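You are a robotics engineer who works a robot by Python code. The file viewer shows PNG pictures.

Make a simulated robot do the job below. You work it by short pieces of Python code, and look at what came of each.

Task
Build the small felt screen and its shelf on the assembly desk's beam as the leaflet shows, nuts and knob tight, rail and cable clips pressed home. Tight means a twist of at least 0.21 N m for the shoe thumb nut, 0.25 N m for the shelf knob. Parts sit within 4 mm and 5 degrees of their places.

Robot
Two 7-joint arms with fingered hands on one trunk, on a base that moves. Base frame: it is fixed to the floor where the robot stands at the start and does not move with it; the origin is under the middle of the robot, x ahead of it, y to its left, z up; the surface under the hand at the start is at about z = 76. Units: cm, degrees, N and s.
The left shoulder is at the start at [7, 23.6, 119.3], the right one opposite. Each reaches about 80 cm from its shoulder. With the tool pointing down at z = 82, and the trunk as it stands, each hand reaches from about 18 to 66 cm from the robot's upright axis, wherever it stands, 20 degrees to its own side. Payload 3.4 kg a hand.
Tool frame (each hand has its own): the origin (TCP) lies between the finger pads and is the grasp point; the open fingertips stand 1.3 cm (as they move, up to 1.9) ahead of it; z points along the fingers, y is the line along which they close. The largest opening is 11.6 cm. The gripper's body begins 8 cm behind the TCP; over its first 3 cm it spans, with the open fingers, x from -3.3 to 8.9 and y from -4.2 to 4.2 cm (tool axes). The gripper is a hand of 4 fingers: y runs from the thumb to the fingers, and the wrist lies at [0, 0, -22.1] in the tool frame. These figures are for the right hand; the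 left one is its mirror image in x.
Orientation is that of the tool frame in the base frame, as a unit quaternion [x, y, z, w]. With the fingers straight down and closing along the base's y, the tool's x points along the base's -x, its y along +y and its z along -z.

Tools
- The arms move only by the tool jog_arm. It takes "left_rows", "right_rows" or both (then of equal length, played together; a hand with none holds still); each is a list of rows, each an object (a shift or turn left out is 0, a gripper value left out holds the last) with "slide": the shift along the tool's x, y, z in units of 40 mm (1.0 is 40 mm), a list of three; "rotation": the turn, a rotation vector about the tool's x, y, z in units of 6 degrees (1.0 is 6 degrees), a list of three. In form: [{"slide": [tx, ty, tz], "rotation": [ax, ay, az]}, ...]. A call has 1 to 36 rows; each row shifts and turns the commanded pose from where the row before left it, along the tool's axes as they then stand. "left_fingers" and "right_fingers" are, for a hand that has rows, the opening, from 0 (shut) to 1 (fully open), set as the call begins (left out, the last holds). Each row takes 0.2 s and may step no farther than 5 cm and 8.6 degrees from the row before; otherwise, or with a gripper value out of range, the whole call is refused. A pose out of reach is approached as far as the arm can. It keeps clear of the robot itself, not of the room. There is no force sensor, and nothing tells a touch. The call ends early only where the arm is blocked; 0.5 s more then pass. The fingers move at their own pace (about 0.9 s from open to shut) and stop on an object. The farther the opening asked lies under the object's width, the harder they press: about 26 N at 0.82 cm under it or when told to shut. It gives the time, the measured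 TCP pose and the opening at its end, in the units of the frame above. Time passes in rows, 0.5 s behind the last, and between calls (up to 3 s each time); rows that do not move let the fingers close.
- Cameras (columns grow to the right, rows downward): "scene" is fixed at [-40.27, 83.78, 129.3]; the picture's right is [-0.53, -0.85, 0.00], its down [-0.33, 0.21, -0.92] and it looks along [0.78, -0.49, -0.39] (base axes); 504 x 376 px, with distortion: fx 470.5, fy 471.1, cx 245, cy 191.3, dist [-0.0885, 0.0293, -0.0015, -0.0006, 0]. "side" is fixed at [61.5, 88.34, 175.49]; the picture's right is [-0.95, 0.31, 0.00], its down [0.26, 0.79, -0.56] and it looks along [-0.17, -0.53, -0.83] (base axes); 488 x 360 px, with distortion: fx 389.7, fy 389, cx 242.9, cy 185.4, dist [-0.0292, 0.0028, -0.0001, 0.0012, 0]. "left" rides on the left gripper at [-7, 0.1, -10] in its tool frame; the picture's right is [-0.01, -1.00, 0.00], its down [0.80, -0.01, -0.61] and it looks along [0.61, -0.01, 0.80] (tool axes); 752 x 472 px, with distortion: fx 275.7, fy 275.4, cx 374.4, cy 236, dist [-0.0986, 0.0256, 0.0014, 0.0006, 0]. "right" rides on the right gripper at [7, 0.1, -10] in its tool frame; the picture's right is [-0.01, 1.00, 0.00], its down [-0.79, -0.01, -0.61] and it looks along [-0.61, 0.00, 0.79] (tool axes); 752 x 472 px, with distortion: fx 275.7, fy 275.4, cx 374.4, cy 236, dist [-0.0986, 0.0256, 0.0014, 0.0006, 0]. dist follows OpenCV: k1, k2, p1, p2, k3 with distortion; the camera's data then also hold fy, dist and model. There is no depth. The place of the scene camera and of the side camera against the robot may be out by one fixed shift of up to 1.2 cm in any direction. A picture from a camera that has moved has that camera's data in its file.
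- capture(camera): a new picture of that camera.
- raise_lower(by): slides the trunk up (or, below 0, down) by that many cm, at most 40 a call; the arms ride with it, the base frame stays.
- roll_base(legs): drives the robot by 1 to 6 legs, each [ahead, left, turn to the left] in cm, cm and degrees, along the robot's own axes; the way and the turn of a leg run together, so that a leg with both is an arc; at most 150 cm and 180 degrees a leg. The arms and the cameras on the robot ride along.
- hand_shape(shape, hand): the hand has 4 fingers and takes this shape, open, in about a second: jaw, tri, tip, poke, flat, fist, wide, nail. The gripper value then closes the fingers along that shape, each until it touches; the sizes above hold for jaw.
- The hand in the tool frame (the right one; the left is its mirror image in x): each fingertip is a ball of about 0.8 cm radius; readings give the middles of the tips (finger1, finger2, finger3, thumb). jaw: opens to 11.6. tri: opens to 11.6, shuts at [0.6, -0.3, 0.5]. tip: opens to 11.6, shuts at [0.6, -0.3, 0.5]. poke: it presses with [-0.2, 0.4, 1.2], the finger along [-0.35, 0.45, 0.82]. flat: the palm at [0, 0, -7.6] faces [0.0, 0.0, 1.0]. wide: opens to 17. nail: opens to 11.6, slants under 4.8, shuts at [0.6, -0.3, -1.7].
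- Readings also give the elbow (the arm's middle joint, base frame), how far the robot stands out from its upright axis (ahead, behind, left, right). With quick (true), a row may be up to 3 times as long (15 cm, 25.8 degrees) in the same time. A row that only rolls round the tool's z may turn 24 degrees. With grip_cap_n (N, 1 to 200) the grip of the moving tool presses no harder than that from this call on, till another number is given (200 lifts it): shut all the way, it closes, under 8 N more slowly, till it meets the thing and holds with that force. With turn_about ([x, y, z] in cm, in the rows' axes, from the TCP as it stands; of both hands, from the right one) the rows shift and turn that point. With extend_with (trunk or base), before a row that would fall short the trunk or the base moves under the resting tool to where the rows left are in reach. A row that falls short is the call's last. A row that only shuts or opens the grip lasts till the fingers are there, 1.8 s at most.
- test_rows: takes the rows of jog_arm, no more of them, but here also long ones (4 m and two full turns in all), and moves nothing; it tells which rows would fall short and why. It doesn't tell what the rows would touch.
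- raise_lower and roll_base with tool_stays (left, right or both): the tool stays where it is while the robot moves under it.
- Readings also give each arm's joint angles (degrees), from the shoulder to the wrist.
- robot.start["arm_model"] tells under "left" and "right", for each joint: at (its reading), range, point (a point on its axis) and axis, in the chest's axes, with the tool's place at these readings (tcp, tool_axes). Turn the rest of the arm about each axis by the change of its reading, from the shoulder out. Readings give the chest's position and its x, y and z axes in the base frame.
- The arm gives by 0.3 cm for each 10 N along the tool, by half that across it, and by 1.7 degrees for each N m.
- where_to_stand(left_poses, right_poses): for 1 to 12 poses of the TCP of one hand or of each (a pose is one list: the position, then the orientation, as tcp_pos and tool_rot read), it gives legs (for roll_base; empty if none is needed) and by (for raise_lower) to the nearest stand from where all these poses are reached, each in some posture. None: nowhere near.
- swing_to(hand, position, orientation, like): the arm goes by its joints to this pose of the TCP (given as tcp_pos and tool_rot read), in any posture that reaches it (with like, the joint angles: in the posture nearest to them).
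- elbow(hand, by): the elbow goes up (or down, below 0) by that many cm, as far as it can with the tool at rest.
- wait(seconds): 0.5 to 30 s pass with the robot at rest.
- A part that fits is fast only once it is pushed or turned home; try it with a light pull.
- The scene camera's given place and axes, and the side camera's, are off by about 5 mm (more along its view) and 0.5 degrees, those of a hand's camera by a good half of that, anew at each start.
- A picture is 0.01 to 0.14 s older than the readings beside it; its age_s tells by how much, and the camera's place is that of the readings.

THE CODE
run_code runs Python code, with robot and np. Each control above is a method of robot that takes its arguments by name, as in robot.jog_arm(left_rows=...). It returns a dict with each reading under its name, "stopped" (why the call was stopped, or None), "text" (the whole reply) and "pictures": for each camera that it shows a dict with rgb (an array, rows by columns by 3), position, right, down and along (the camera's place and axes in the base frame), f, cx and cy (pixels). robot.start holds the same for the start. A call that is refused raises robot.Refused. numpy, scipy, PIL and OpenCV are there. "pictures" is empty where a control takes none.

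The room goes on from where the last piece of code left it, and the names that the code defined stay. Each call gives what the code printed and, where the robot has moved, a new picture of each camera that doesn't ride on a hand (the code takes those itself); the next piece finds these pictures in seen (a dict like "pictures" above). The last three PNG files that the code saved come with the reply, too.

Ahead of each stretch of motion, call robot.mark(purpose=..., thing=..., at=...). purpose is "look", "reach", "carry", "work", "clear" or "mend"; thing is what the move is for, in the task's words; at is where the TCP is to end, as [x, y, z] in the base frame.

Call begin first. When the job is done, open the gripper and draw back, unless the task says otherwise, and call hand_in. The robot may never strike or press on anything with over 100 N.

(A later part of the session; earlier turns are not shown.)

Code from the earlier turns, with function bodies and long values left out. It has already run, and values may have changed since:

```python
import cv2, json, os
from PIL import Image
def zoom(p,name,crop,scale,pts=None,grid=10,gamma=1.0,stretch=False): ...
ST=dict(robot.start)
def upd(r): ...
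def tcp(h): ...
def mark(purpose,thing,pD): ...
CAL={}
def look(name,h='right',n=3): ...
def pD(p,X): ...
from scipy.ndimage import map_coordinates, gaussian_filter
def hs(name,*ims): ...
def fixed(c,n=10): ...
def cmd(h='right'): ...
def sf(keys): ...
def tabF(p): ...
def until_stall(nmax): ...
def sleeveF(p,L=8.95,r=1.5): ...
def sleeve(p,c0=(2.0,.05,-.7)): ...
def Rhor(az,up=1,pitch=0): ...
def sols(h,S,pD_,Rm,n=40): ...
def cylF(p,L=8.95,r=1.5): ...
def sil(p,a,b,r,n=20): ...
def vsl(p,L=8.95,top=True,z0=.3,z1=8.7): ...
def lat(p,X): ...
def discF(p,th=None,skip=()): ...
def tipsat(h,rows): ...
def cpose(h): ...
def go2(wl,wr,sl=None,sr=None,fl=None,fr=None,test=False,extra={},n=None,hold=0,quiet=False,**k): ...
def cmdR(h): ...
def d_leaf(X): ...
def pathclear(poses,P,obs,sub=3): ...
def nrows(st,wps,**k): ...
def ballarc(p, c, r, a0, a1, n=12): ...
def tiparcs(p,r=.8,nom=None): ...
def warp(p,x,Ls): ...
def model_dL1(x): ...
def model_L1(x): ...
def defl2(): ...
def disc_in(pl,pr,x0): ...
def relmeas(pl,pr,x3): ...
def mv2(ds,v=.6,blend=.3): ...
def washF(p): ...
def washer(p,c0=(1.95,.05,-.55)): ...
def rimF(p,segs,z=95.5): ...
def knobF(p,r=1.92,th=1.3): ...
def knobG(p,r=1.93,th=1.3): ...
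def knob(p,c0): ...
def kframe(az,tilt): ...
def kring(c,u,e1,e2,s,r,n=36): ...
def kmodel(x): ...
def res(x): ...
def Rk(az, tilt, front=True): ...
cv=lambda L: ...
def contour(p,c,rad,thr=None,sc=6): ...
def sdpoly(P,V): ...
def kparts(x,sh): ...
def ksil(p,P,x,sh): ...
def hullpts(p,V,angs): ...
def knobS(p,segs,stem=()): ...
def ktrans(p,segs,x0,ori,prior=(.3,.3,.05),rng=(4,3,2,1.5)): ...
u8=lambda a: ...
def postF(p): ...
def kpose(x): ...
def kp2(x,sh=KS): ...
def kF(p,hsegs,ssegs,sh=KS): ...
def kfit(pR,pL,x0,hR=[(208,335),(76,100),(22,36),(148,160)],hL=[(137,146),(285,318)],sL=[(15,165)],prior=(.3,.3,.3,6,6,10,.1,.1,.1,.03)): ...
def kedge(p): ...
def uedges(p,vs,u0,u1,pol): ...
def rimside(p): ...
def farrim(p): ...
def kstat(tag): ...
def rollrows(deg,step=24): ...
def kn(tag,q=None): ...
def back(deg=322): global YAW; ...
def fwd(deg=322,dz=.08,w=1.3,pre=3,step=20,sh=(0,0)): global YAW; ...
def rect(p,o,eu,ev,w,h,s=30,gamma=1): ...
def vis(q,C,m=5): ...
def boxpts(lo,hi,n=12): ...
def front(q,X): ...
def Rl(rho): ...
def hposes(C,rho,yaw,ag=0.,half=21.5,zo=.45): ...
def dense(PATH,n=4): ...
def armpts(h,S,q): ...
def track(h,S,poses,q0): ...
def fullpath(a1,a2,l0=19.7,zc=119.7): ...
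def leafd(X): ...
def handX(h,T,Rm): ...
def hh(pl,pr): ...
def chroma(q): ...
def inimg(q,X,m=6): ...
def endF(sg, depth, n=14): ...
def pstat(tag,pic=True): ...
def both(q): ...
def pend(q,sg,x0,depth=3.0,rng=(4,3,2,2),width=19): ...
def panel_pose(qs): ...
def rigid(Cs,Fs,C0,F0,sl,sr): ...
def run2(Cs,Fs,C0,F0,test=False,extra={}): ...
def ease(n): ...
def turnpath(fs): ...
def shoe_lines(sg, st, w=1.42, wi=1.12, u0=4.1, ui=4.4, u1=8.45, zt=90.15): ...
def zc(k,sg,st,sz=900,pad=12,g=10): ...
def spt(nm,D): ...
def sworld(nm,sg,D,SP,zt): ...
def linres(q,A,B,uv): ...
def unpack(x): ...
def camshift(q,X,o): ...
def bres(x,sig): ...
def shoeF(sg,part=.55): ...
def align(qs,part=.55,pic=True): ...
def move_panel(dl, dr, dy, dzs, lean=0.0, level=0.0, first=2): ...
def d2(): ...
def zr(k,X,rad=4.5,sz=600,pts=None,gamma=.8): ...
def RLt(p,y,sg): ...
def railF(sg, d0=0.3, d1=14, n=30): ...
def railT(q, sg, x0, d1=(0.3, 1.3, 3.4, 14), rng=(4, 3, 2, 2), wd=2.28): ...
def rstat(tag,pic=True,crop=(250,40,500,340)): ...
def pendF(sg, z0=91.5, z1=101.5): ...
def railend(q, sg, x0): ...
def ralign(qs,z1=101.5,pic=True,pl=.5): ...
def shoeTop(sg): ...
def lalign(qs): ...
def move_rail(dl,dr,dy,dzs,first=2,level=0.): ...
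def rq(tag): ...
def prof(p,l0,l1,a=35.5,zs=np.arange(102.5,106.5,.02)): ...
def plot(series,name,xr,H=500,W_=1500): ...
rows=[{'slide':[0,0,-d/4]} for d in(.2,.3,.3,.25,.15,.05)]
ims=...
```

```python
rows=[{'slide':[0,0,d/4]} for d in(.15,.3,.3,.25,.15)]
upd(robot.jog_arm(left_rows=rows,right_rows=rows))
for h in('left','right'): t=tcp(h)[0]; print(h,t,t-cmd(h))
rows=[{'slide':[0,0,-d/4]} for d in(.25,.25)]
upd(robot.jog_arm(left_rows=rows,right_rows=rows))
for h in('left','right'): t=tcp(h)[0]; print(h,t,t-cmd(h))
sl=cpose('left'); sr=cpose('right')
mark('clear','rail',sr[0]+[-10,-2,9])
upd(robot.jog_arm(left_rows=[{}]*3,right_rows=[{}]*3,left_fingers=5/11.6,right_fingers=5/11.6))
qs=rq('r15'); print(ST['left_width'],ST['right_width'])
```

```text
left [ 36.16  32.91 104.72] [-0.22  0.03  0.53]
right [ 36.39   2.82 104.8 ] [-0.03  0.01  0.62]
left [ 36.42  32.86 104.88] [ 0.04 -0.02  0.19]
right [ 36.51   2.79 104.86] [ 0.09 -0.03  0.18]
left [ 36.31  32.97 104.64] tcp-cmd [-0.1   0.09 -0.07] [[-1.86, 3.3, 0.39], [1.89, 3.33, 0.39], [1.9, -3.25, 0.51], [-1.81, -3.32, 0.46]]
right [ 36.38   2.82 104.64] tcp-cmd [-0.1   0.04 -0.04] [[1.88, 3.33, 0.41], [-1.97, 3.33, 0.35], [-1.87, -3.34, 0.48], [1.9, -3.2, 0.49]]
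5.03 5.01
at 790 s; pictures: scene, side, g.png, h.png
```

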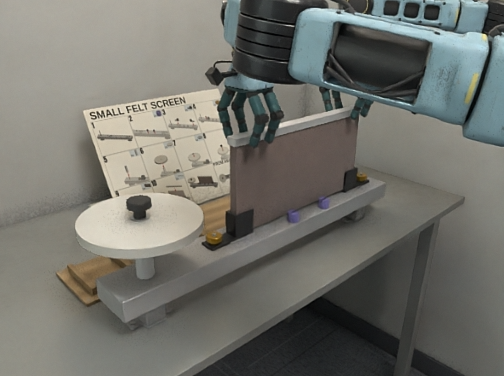

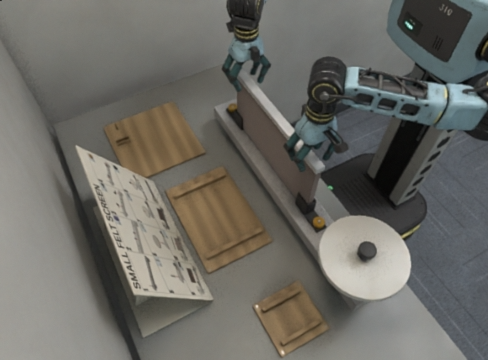

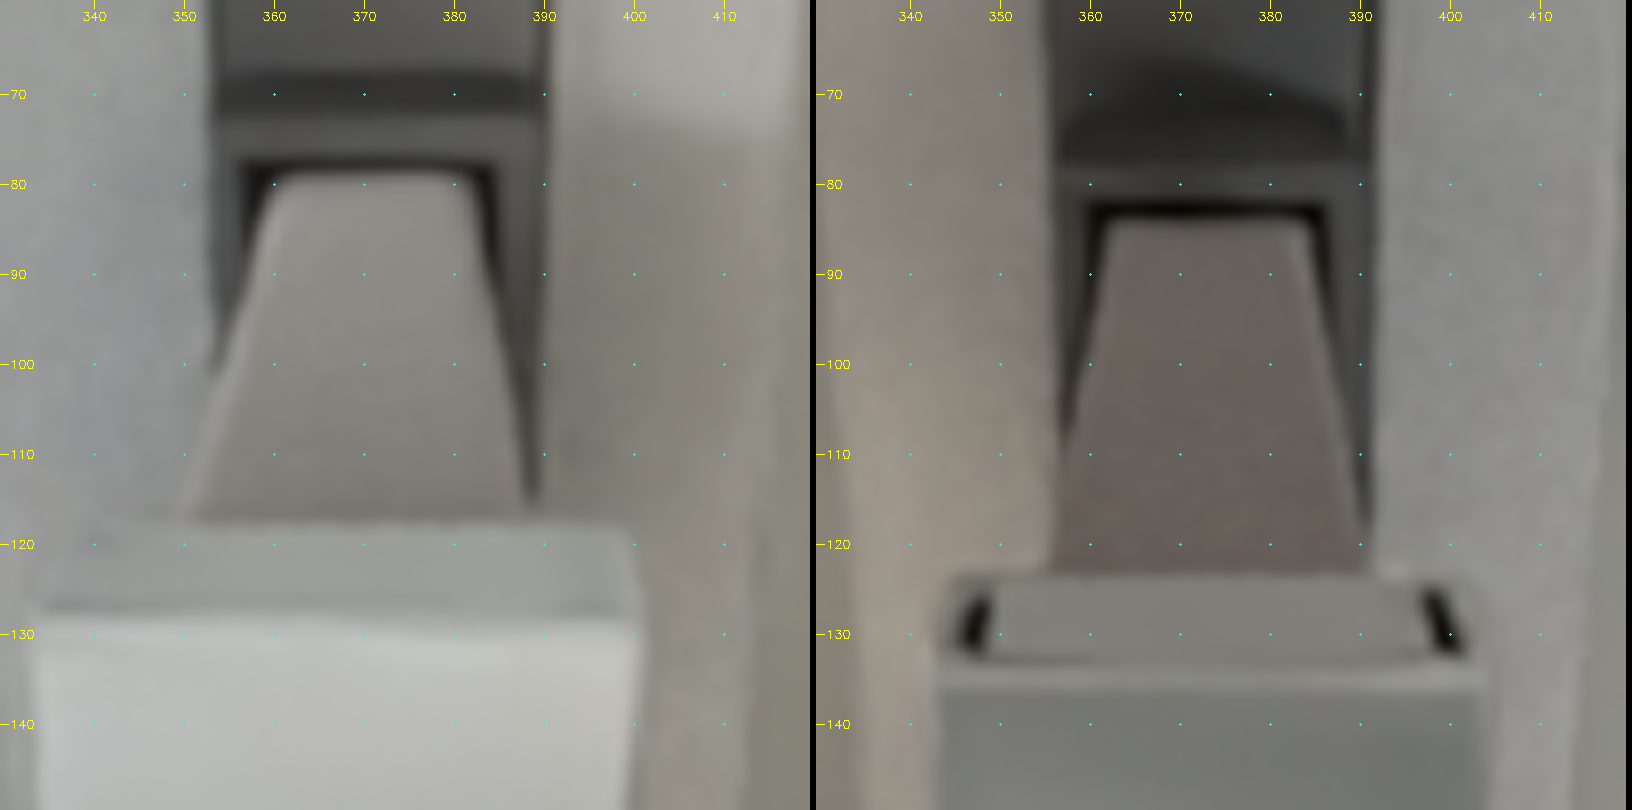

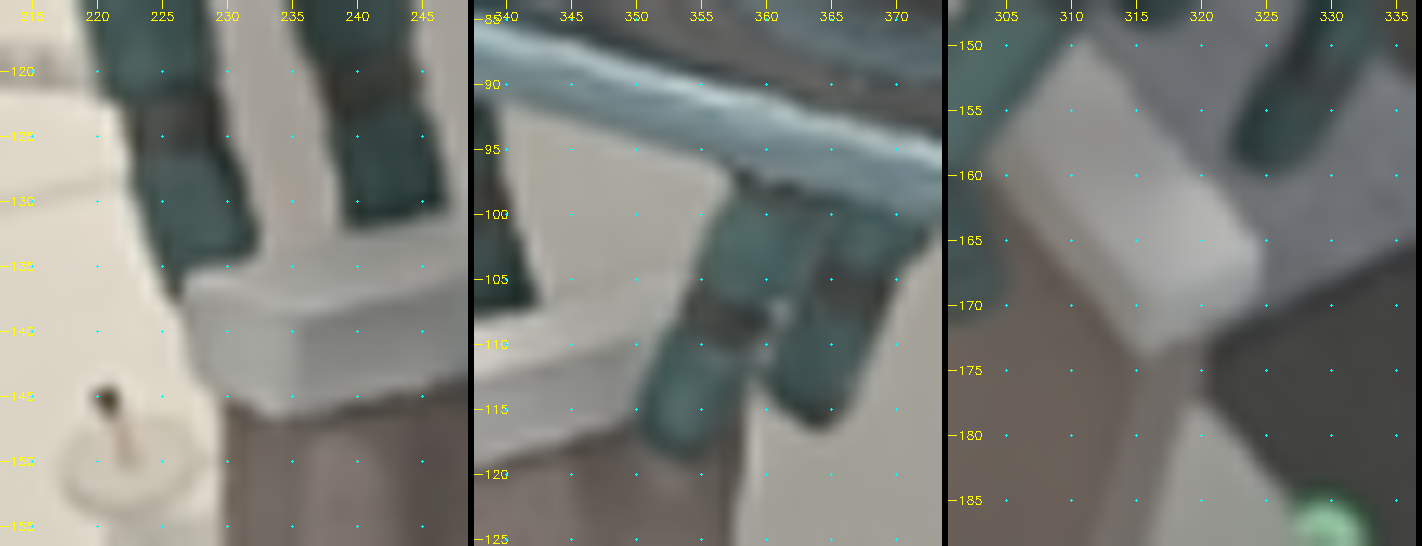

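```python
sl=cpose('left'); sr=cpose('right')
wl=[(sl[0]+[0,0,6],sl[1]),(sl[0]+[-16,2,8],sl[1])]; wr=[(sr[0]+[0,0,6],sr[1]),(sr[0]+[-16,-2,8],sr[1])]
t=go2(wl,wr,sl,sr,v=2.5,blend=2.2,test=True)
mark('clear','rail',wr[-1][0])
if 'every row' in t: go2(wl,wr,sl,sr,v=2.5,blend=2.2,fl=8,fr=8)
qs={h:look('f1'+h,h,n=8) for h in('left','right')}
hs('g.png',*[zoom(qs[h],None,(0,0,752,472),1.3,gamma=.8,grid=0) for h in qs])
sc=fixed('scene',25); sd_=fixed('side',25); CAL['fS']=sc
hs('h.png',zoom(sc,None,(50,80,440,340),2.9,grid=0,gamma=.8),zoom(sd_,None,(90,40,430,360),2.3,grid=0,gamma=.8))
for k in('r13S','fS'):
    z,v=prof(CAL[k],18,26,35.2); g=np.gradient(v[:,1]); print(k,'rail lower edge',round(z[:60][g[:60].argmax()],2),'upper',round(z[80:130][g[80:130].argmax()],2))
```

```text
11 every row is in reach
left fingertips at the last pose, as now bent (base frame): [[9.8, 39.3, 112.3], [10.5, 35.6, 112.3], [17.0, 36.9, 112.2], [16.3, 40.5, 112.3]]
right fingertips at the last pose, as now bent (base frame): [[17.1, 2.1, 112.3], [16.3, 5.9, 112.3], [22.8, 7.2, 112.2], [23.6, 3.5, 112.2]]
left t 793.2 pD [ 20.31  34.83 112.72] rpy [-0.15  0.18 90.06] w 7.85 q [111.2, 49.3, -87.2, 111.3, 110.1, -102.0, -114.8] elbow [  5.06  60.83 127.62] chest z 120.15
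right t 793.2 pD [ 20.34   0.72 112.68] rpy [ 0.    0.   90.63] w 7.95 q [110.7, 49.1, -86.9, 110.5, 109.5, -102.4, -117.1] elbow [  4.17 -24.4  127.16] chest z 120.15
r13S rail lower edge 103.16 upper 104.58
fS rail lower edge 103.2 upper 104.62
at 793 s; pictures: scene, side, g.png, h.png
```

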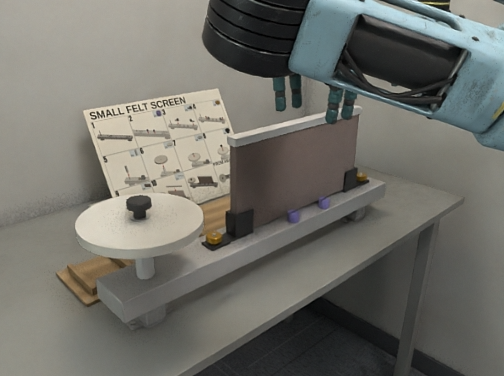

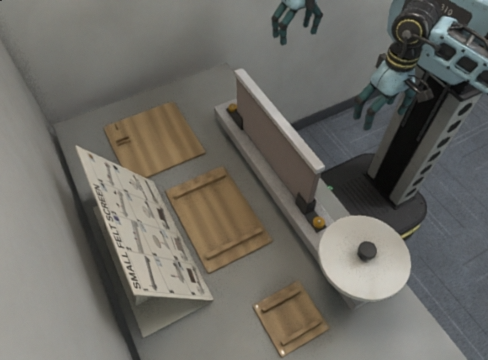

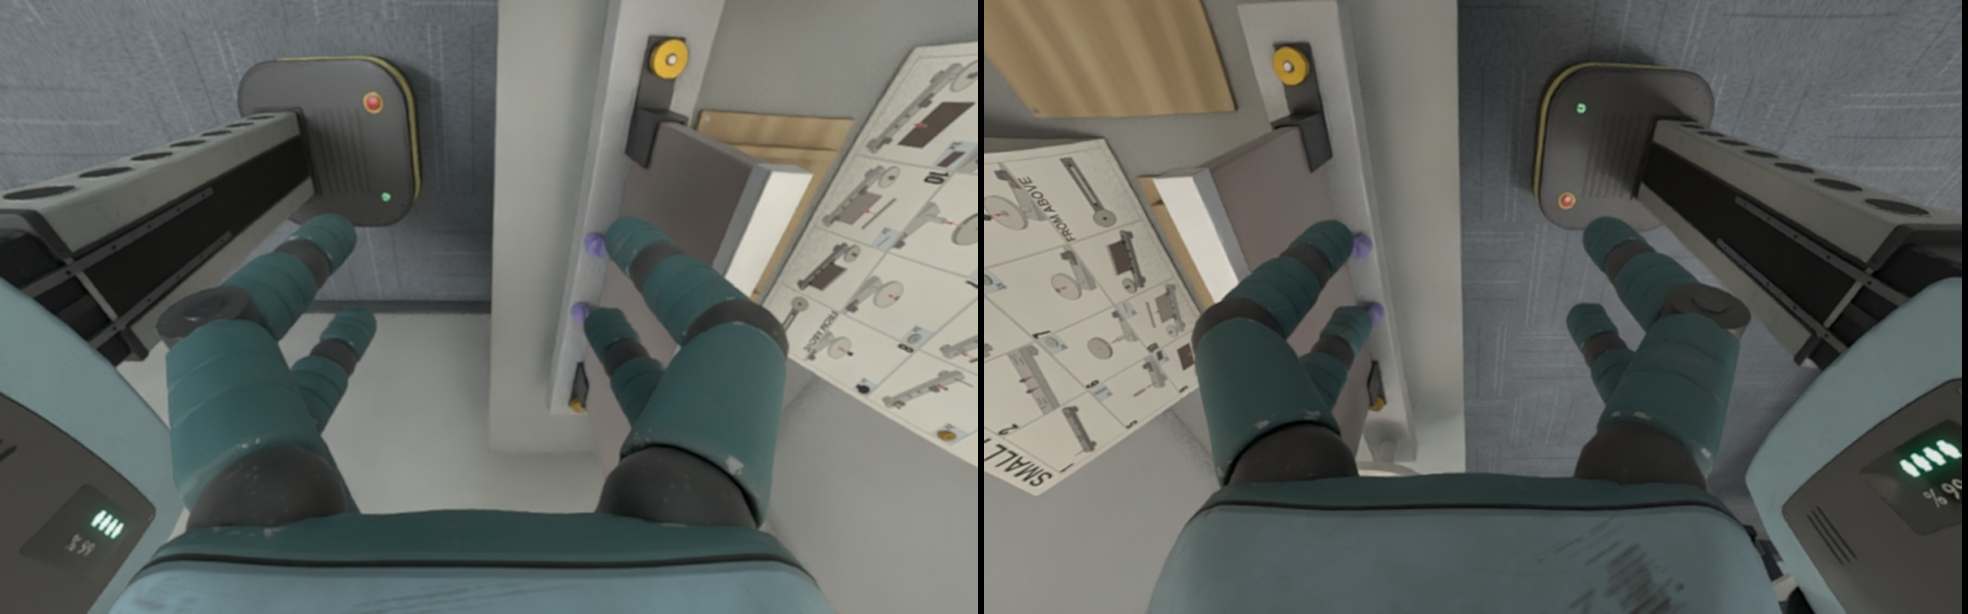

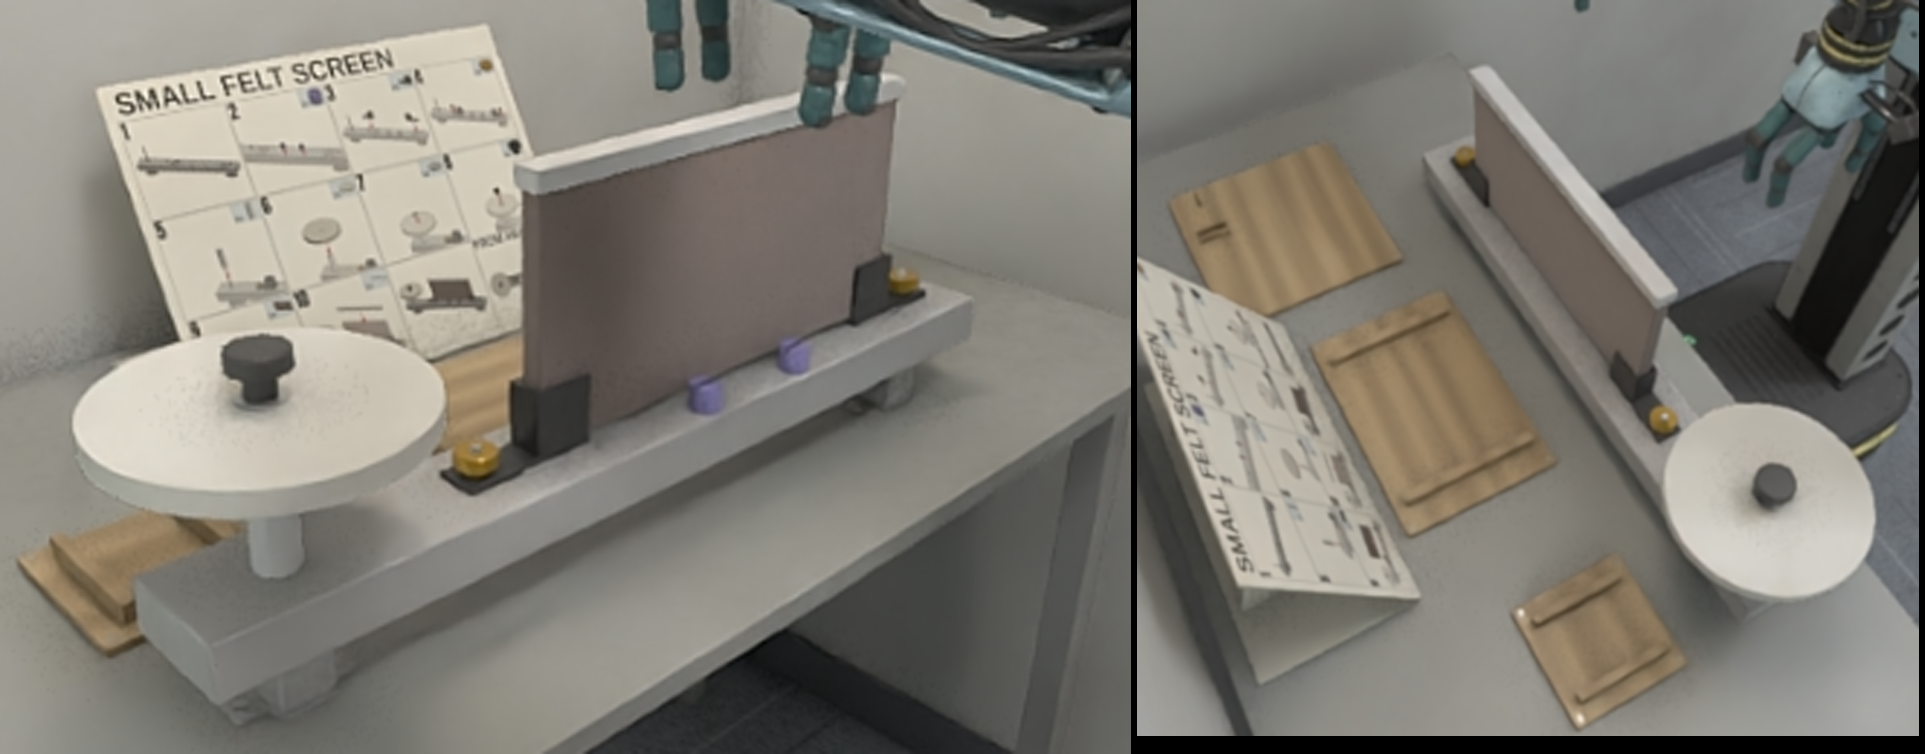

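Request:
hand_in()

```text
Handed in.
```

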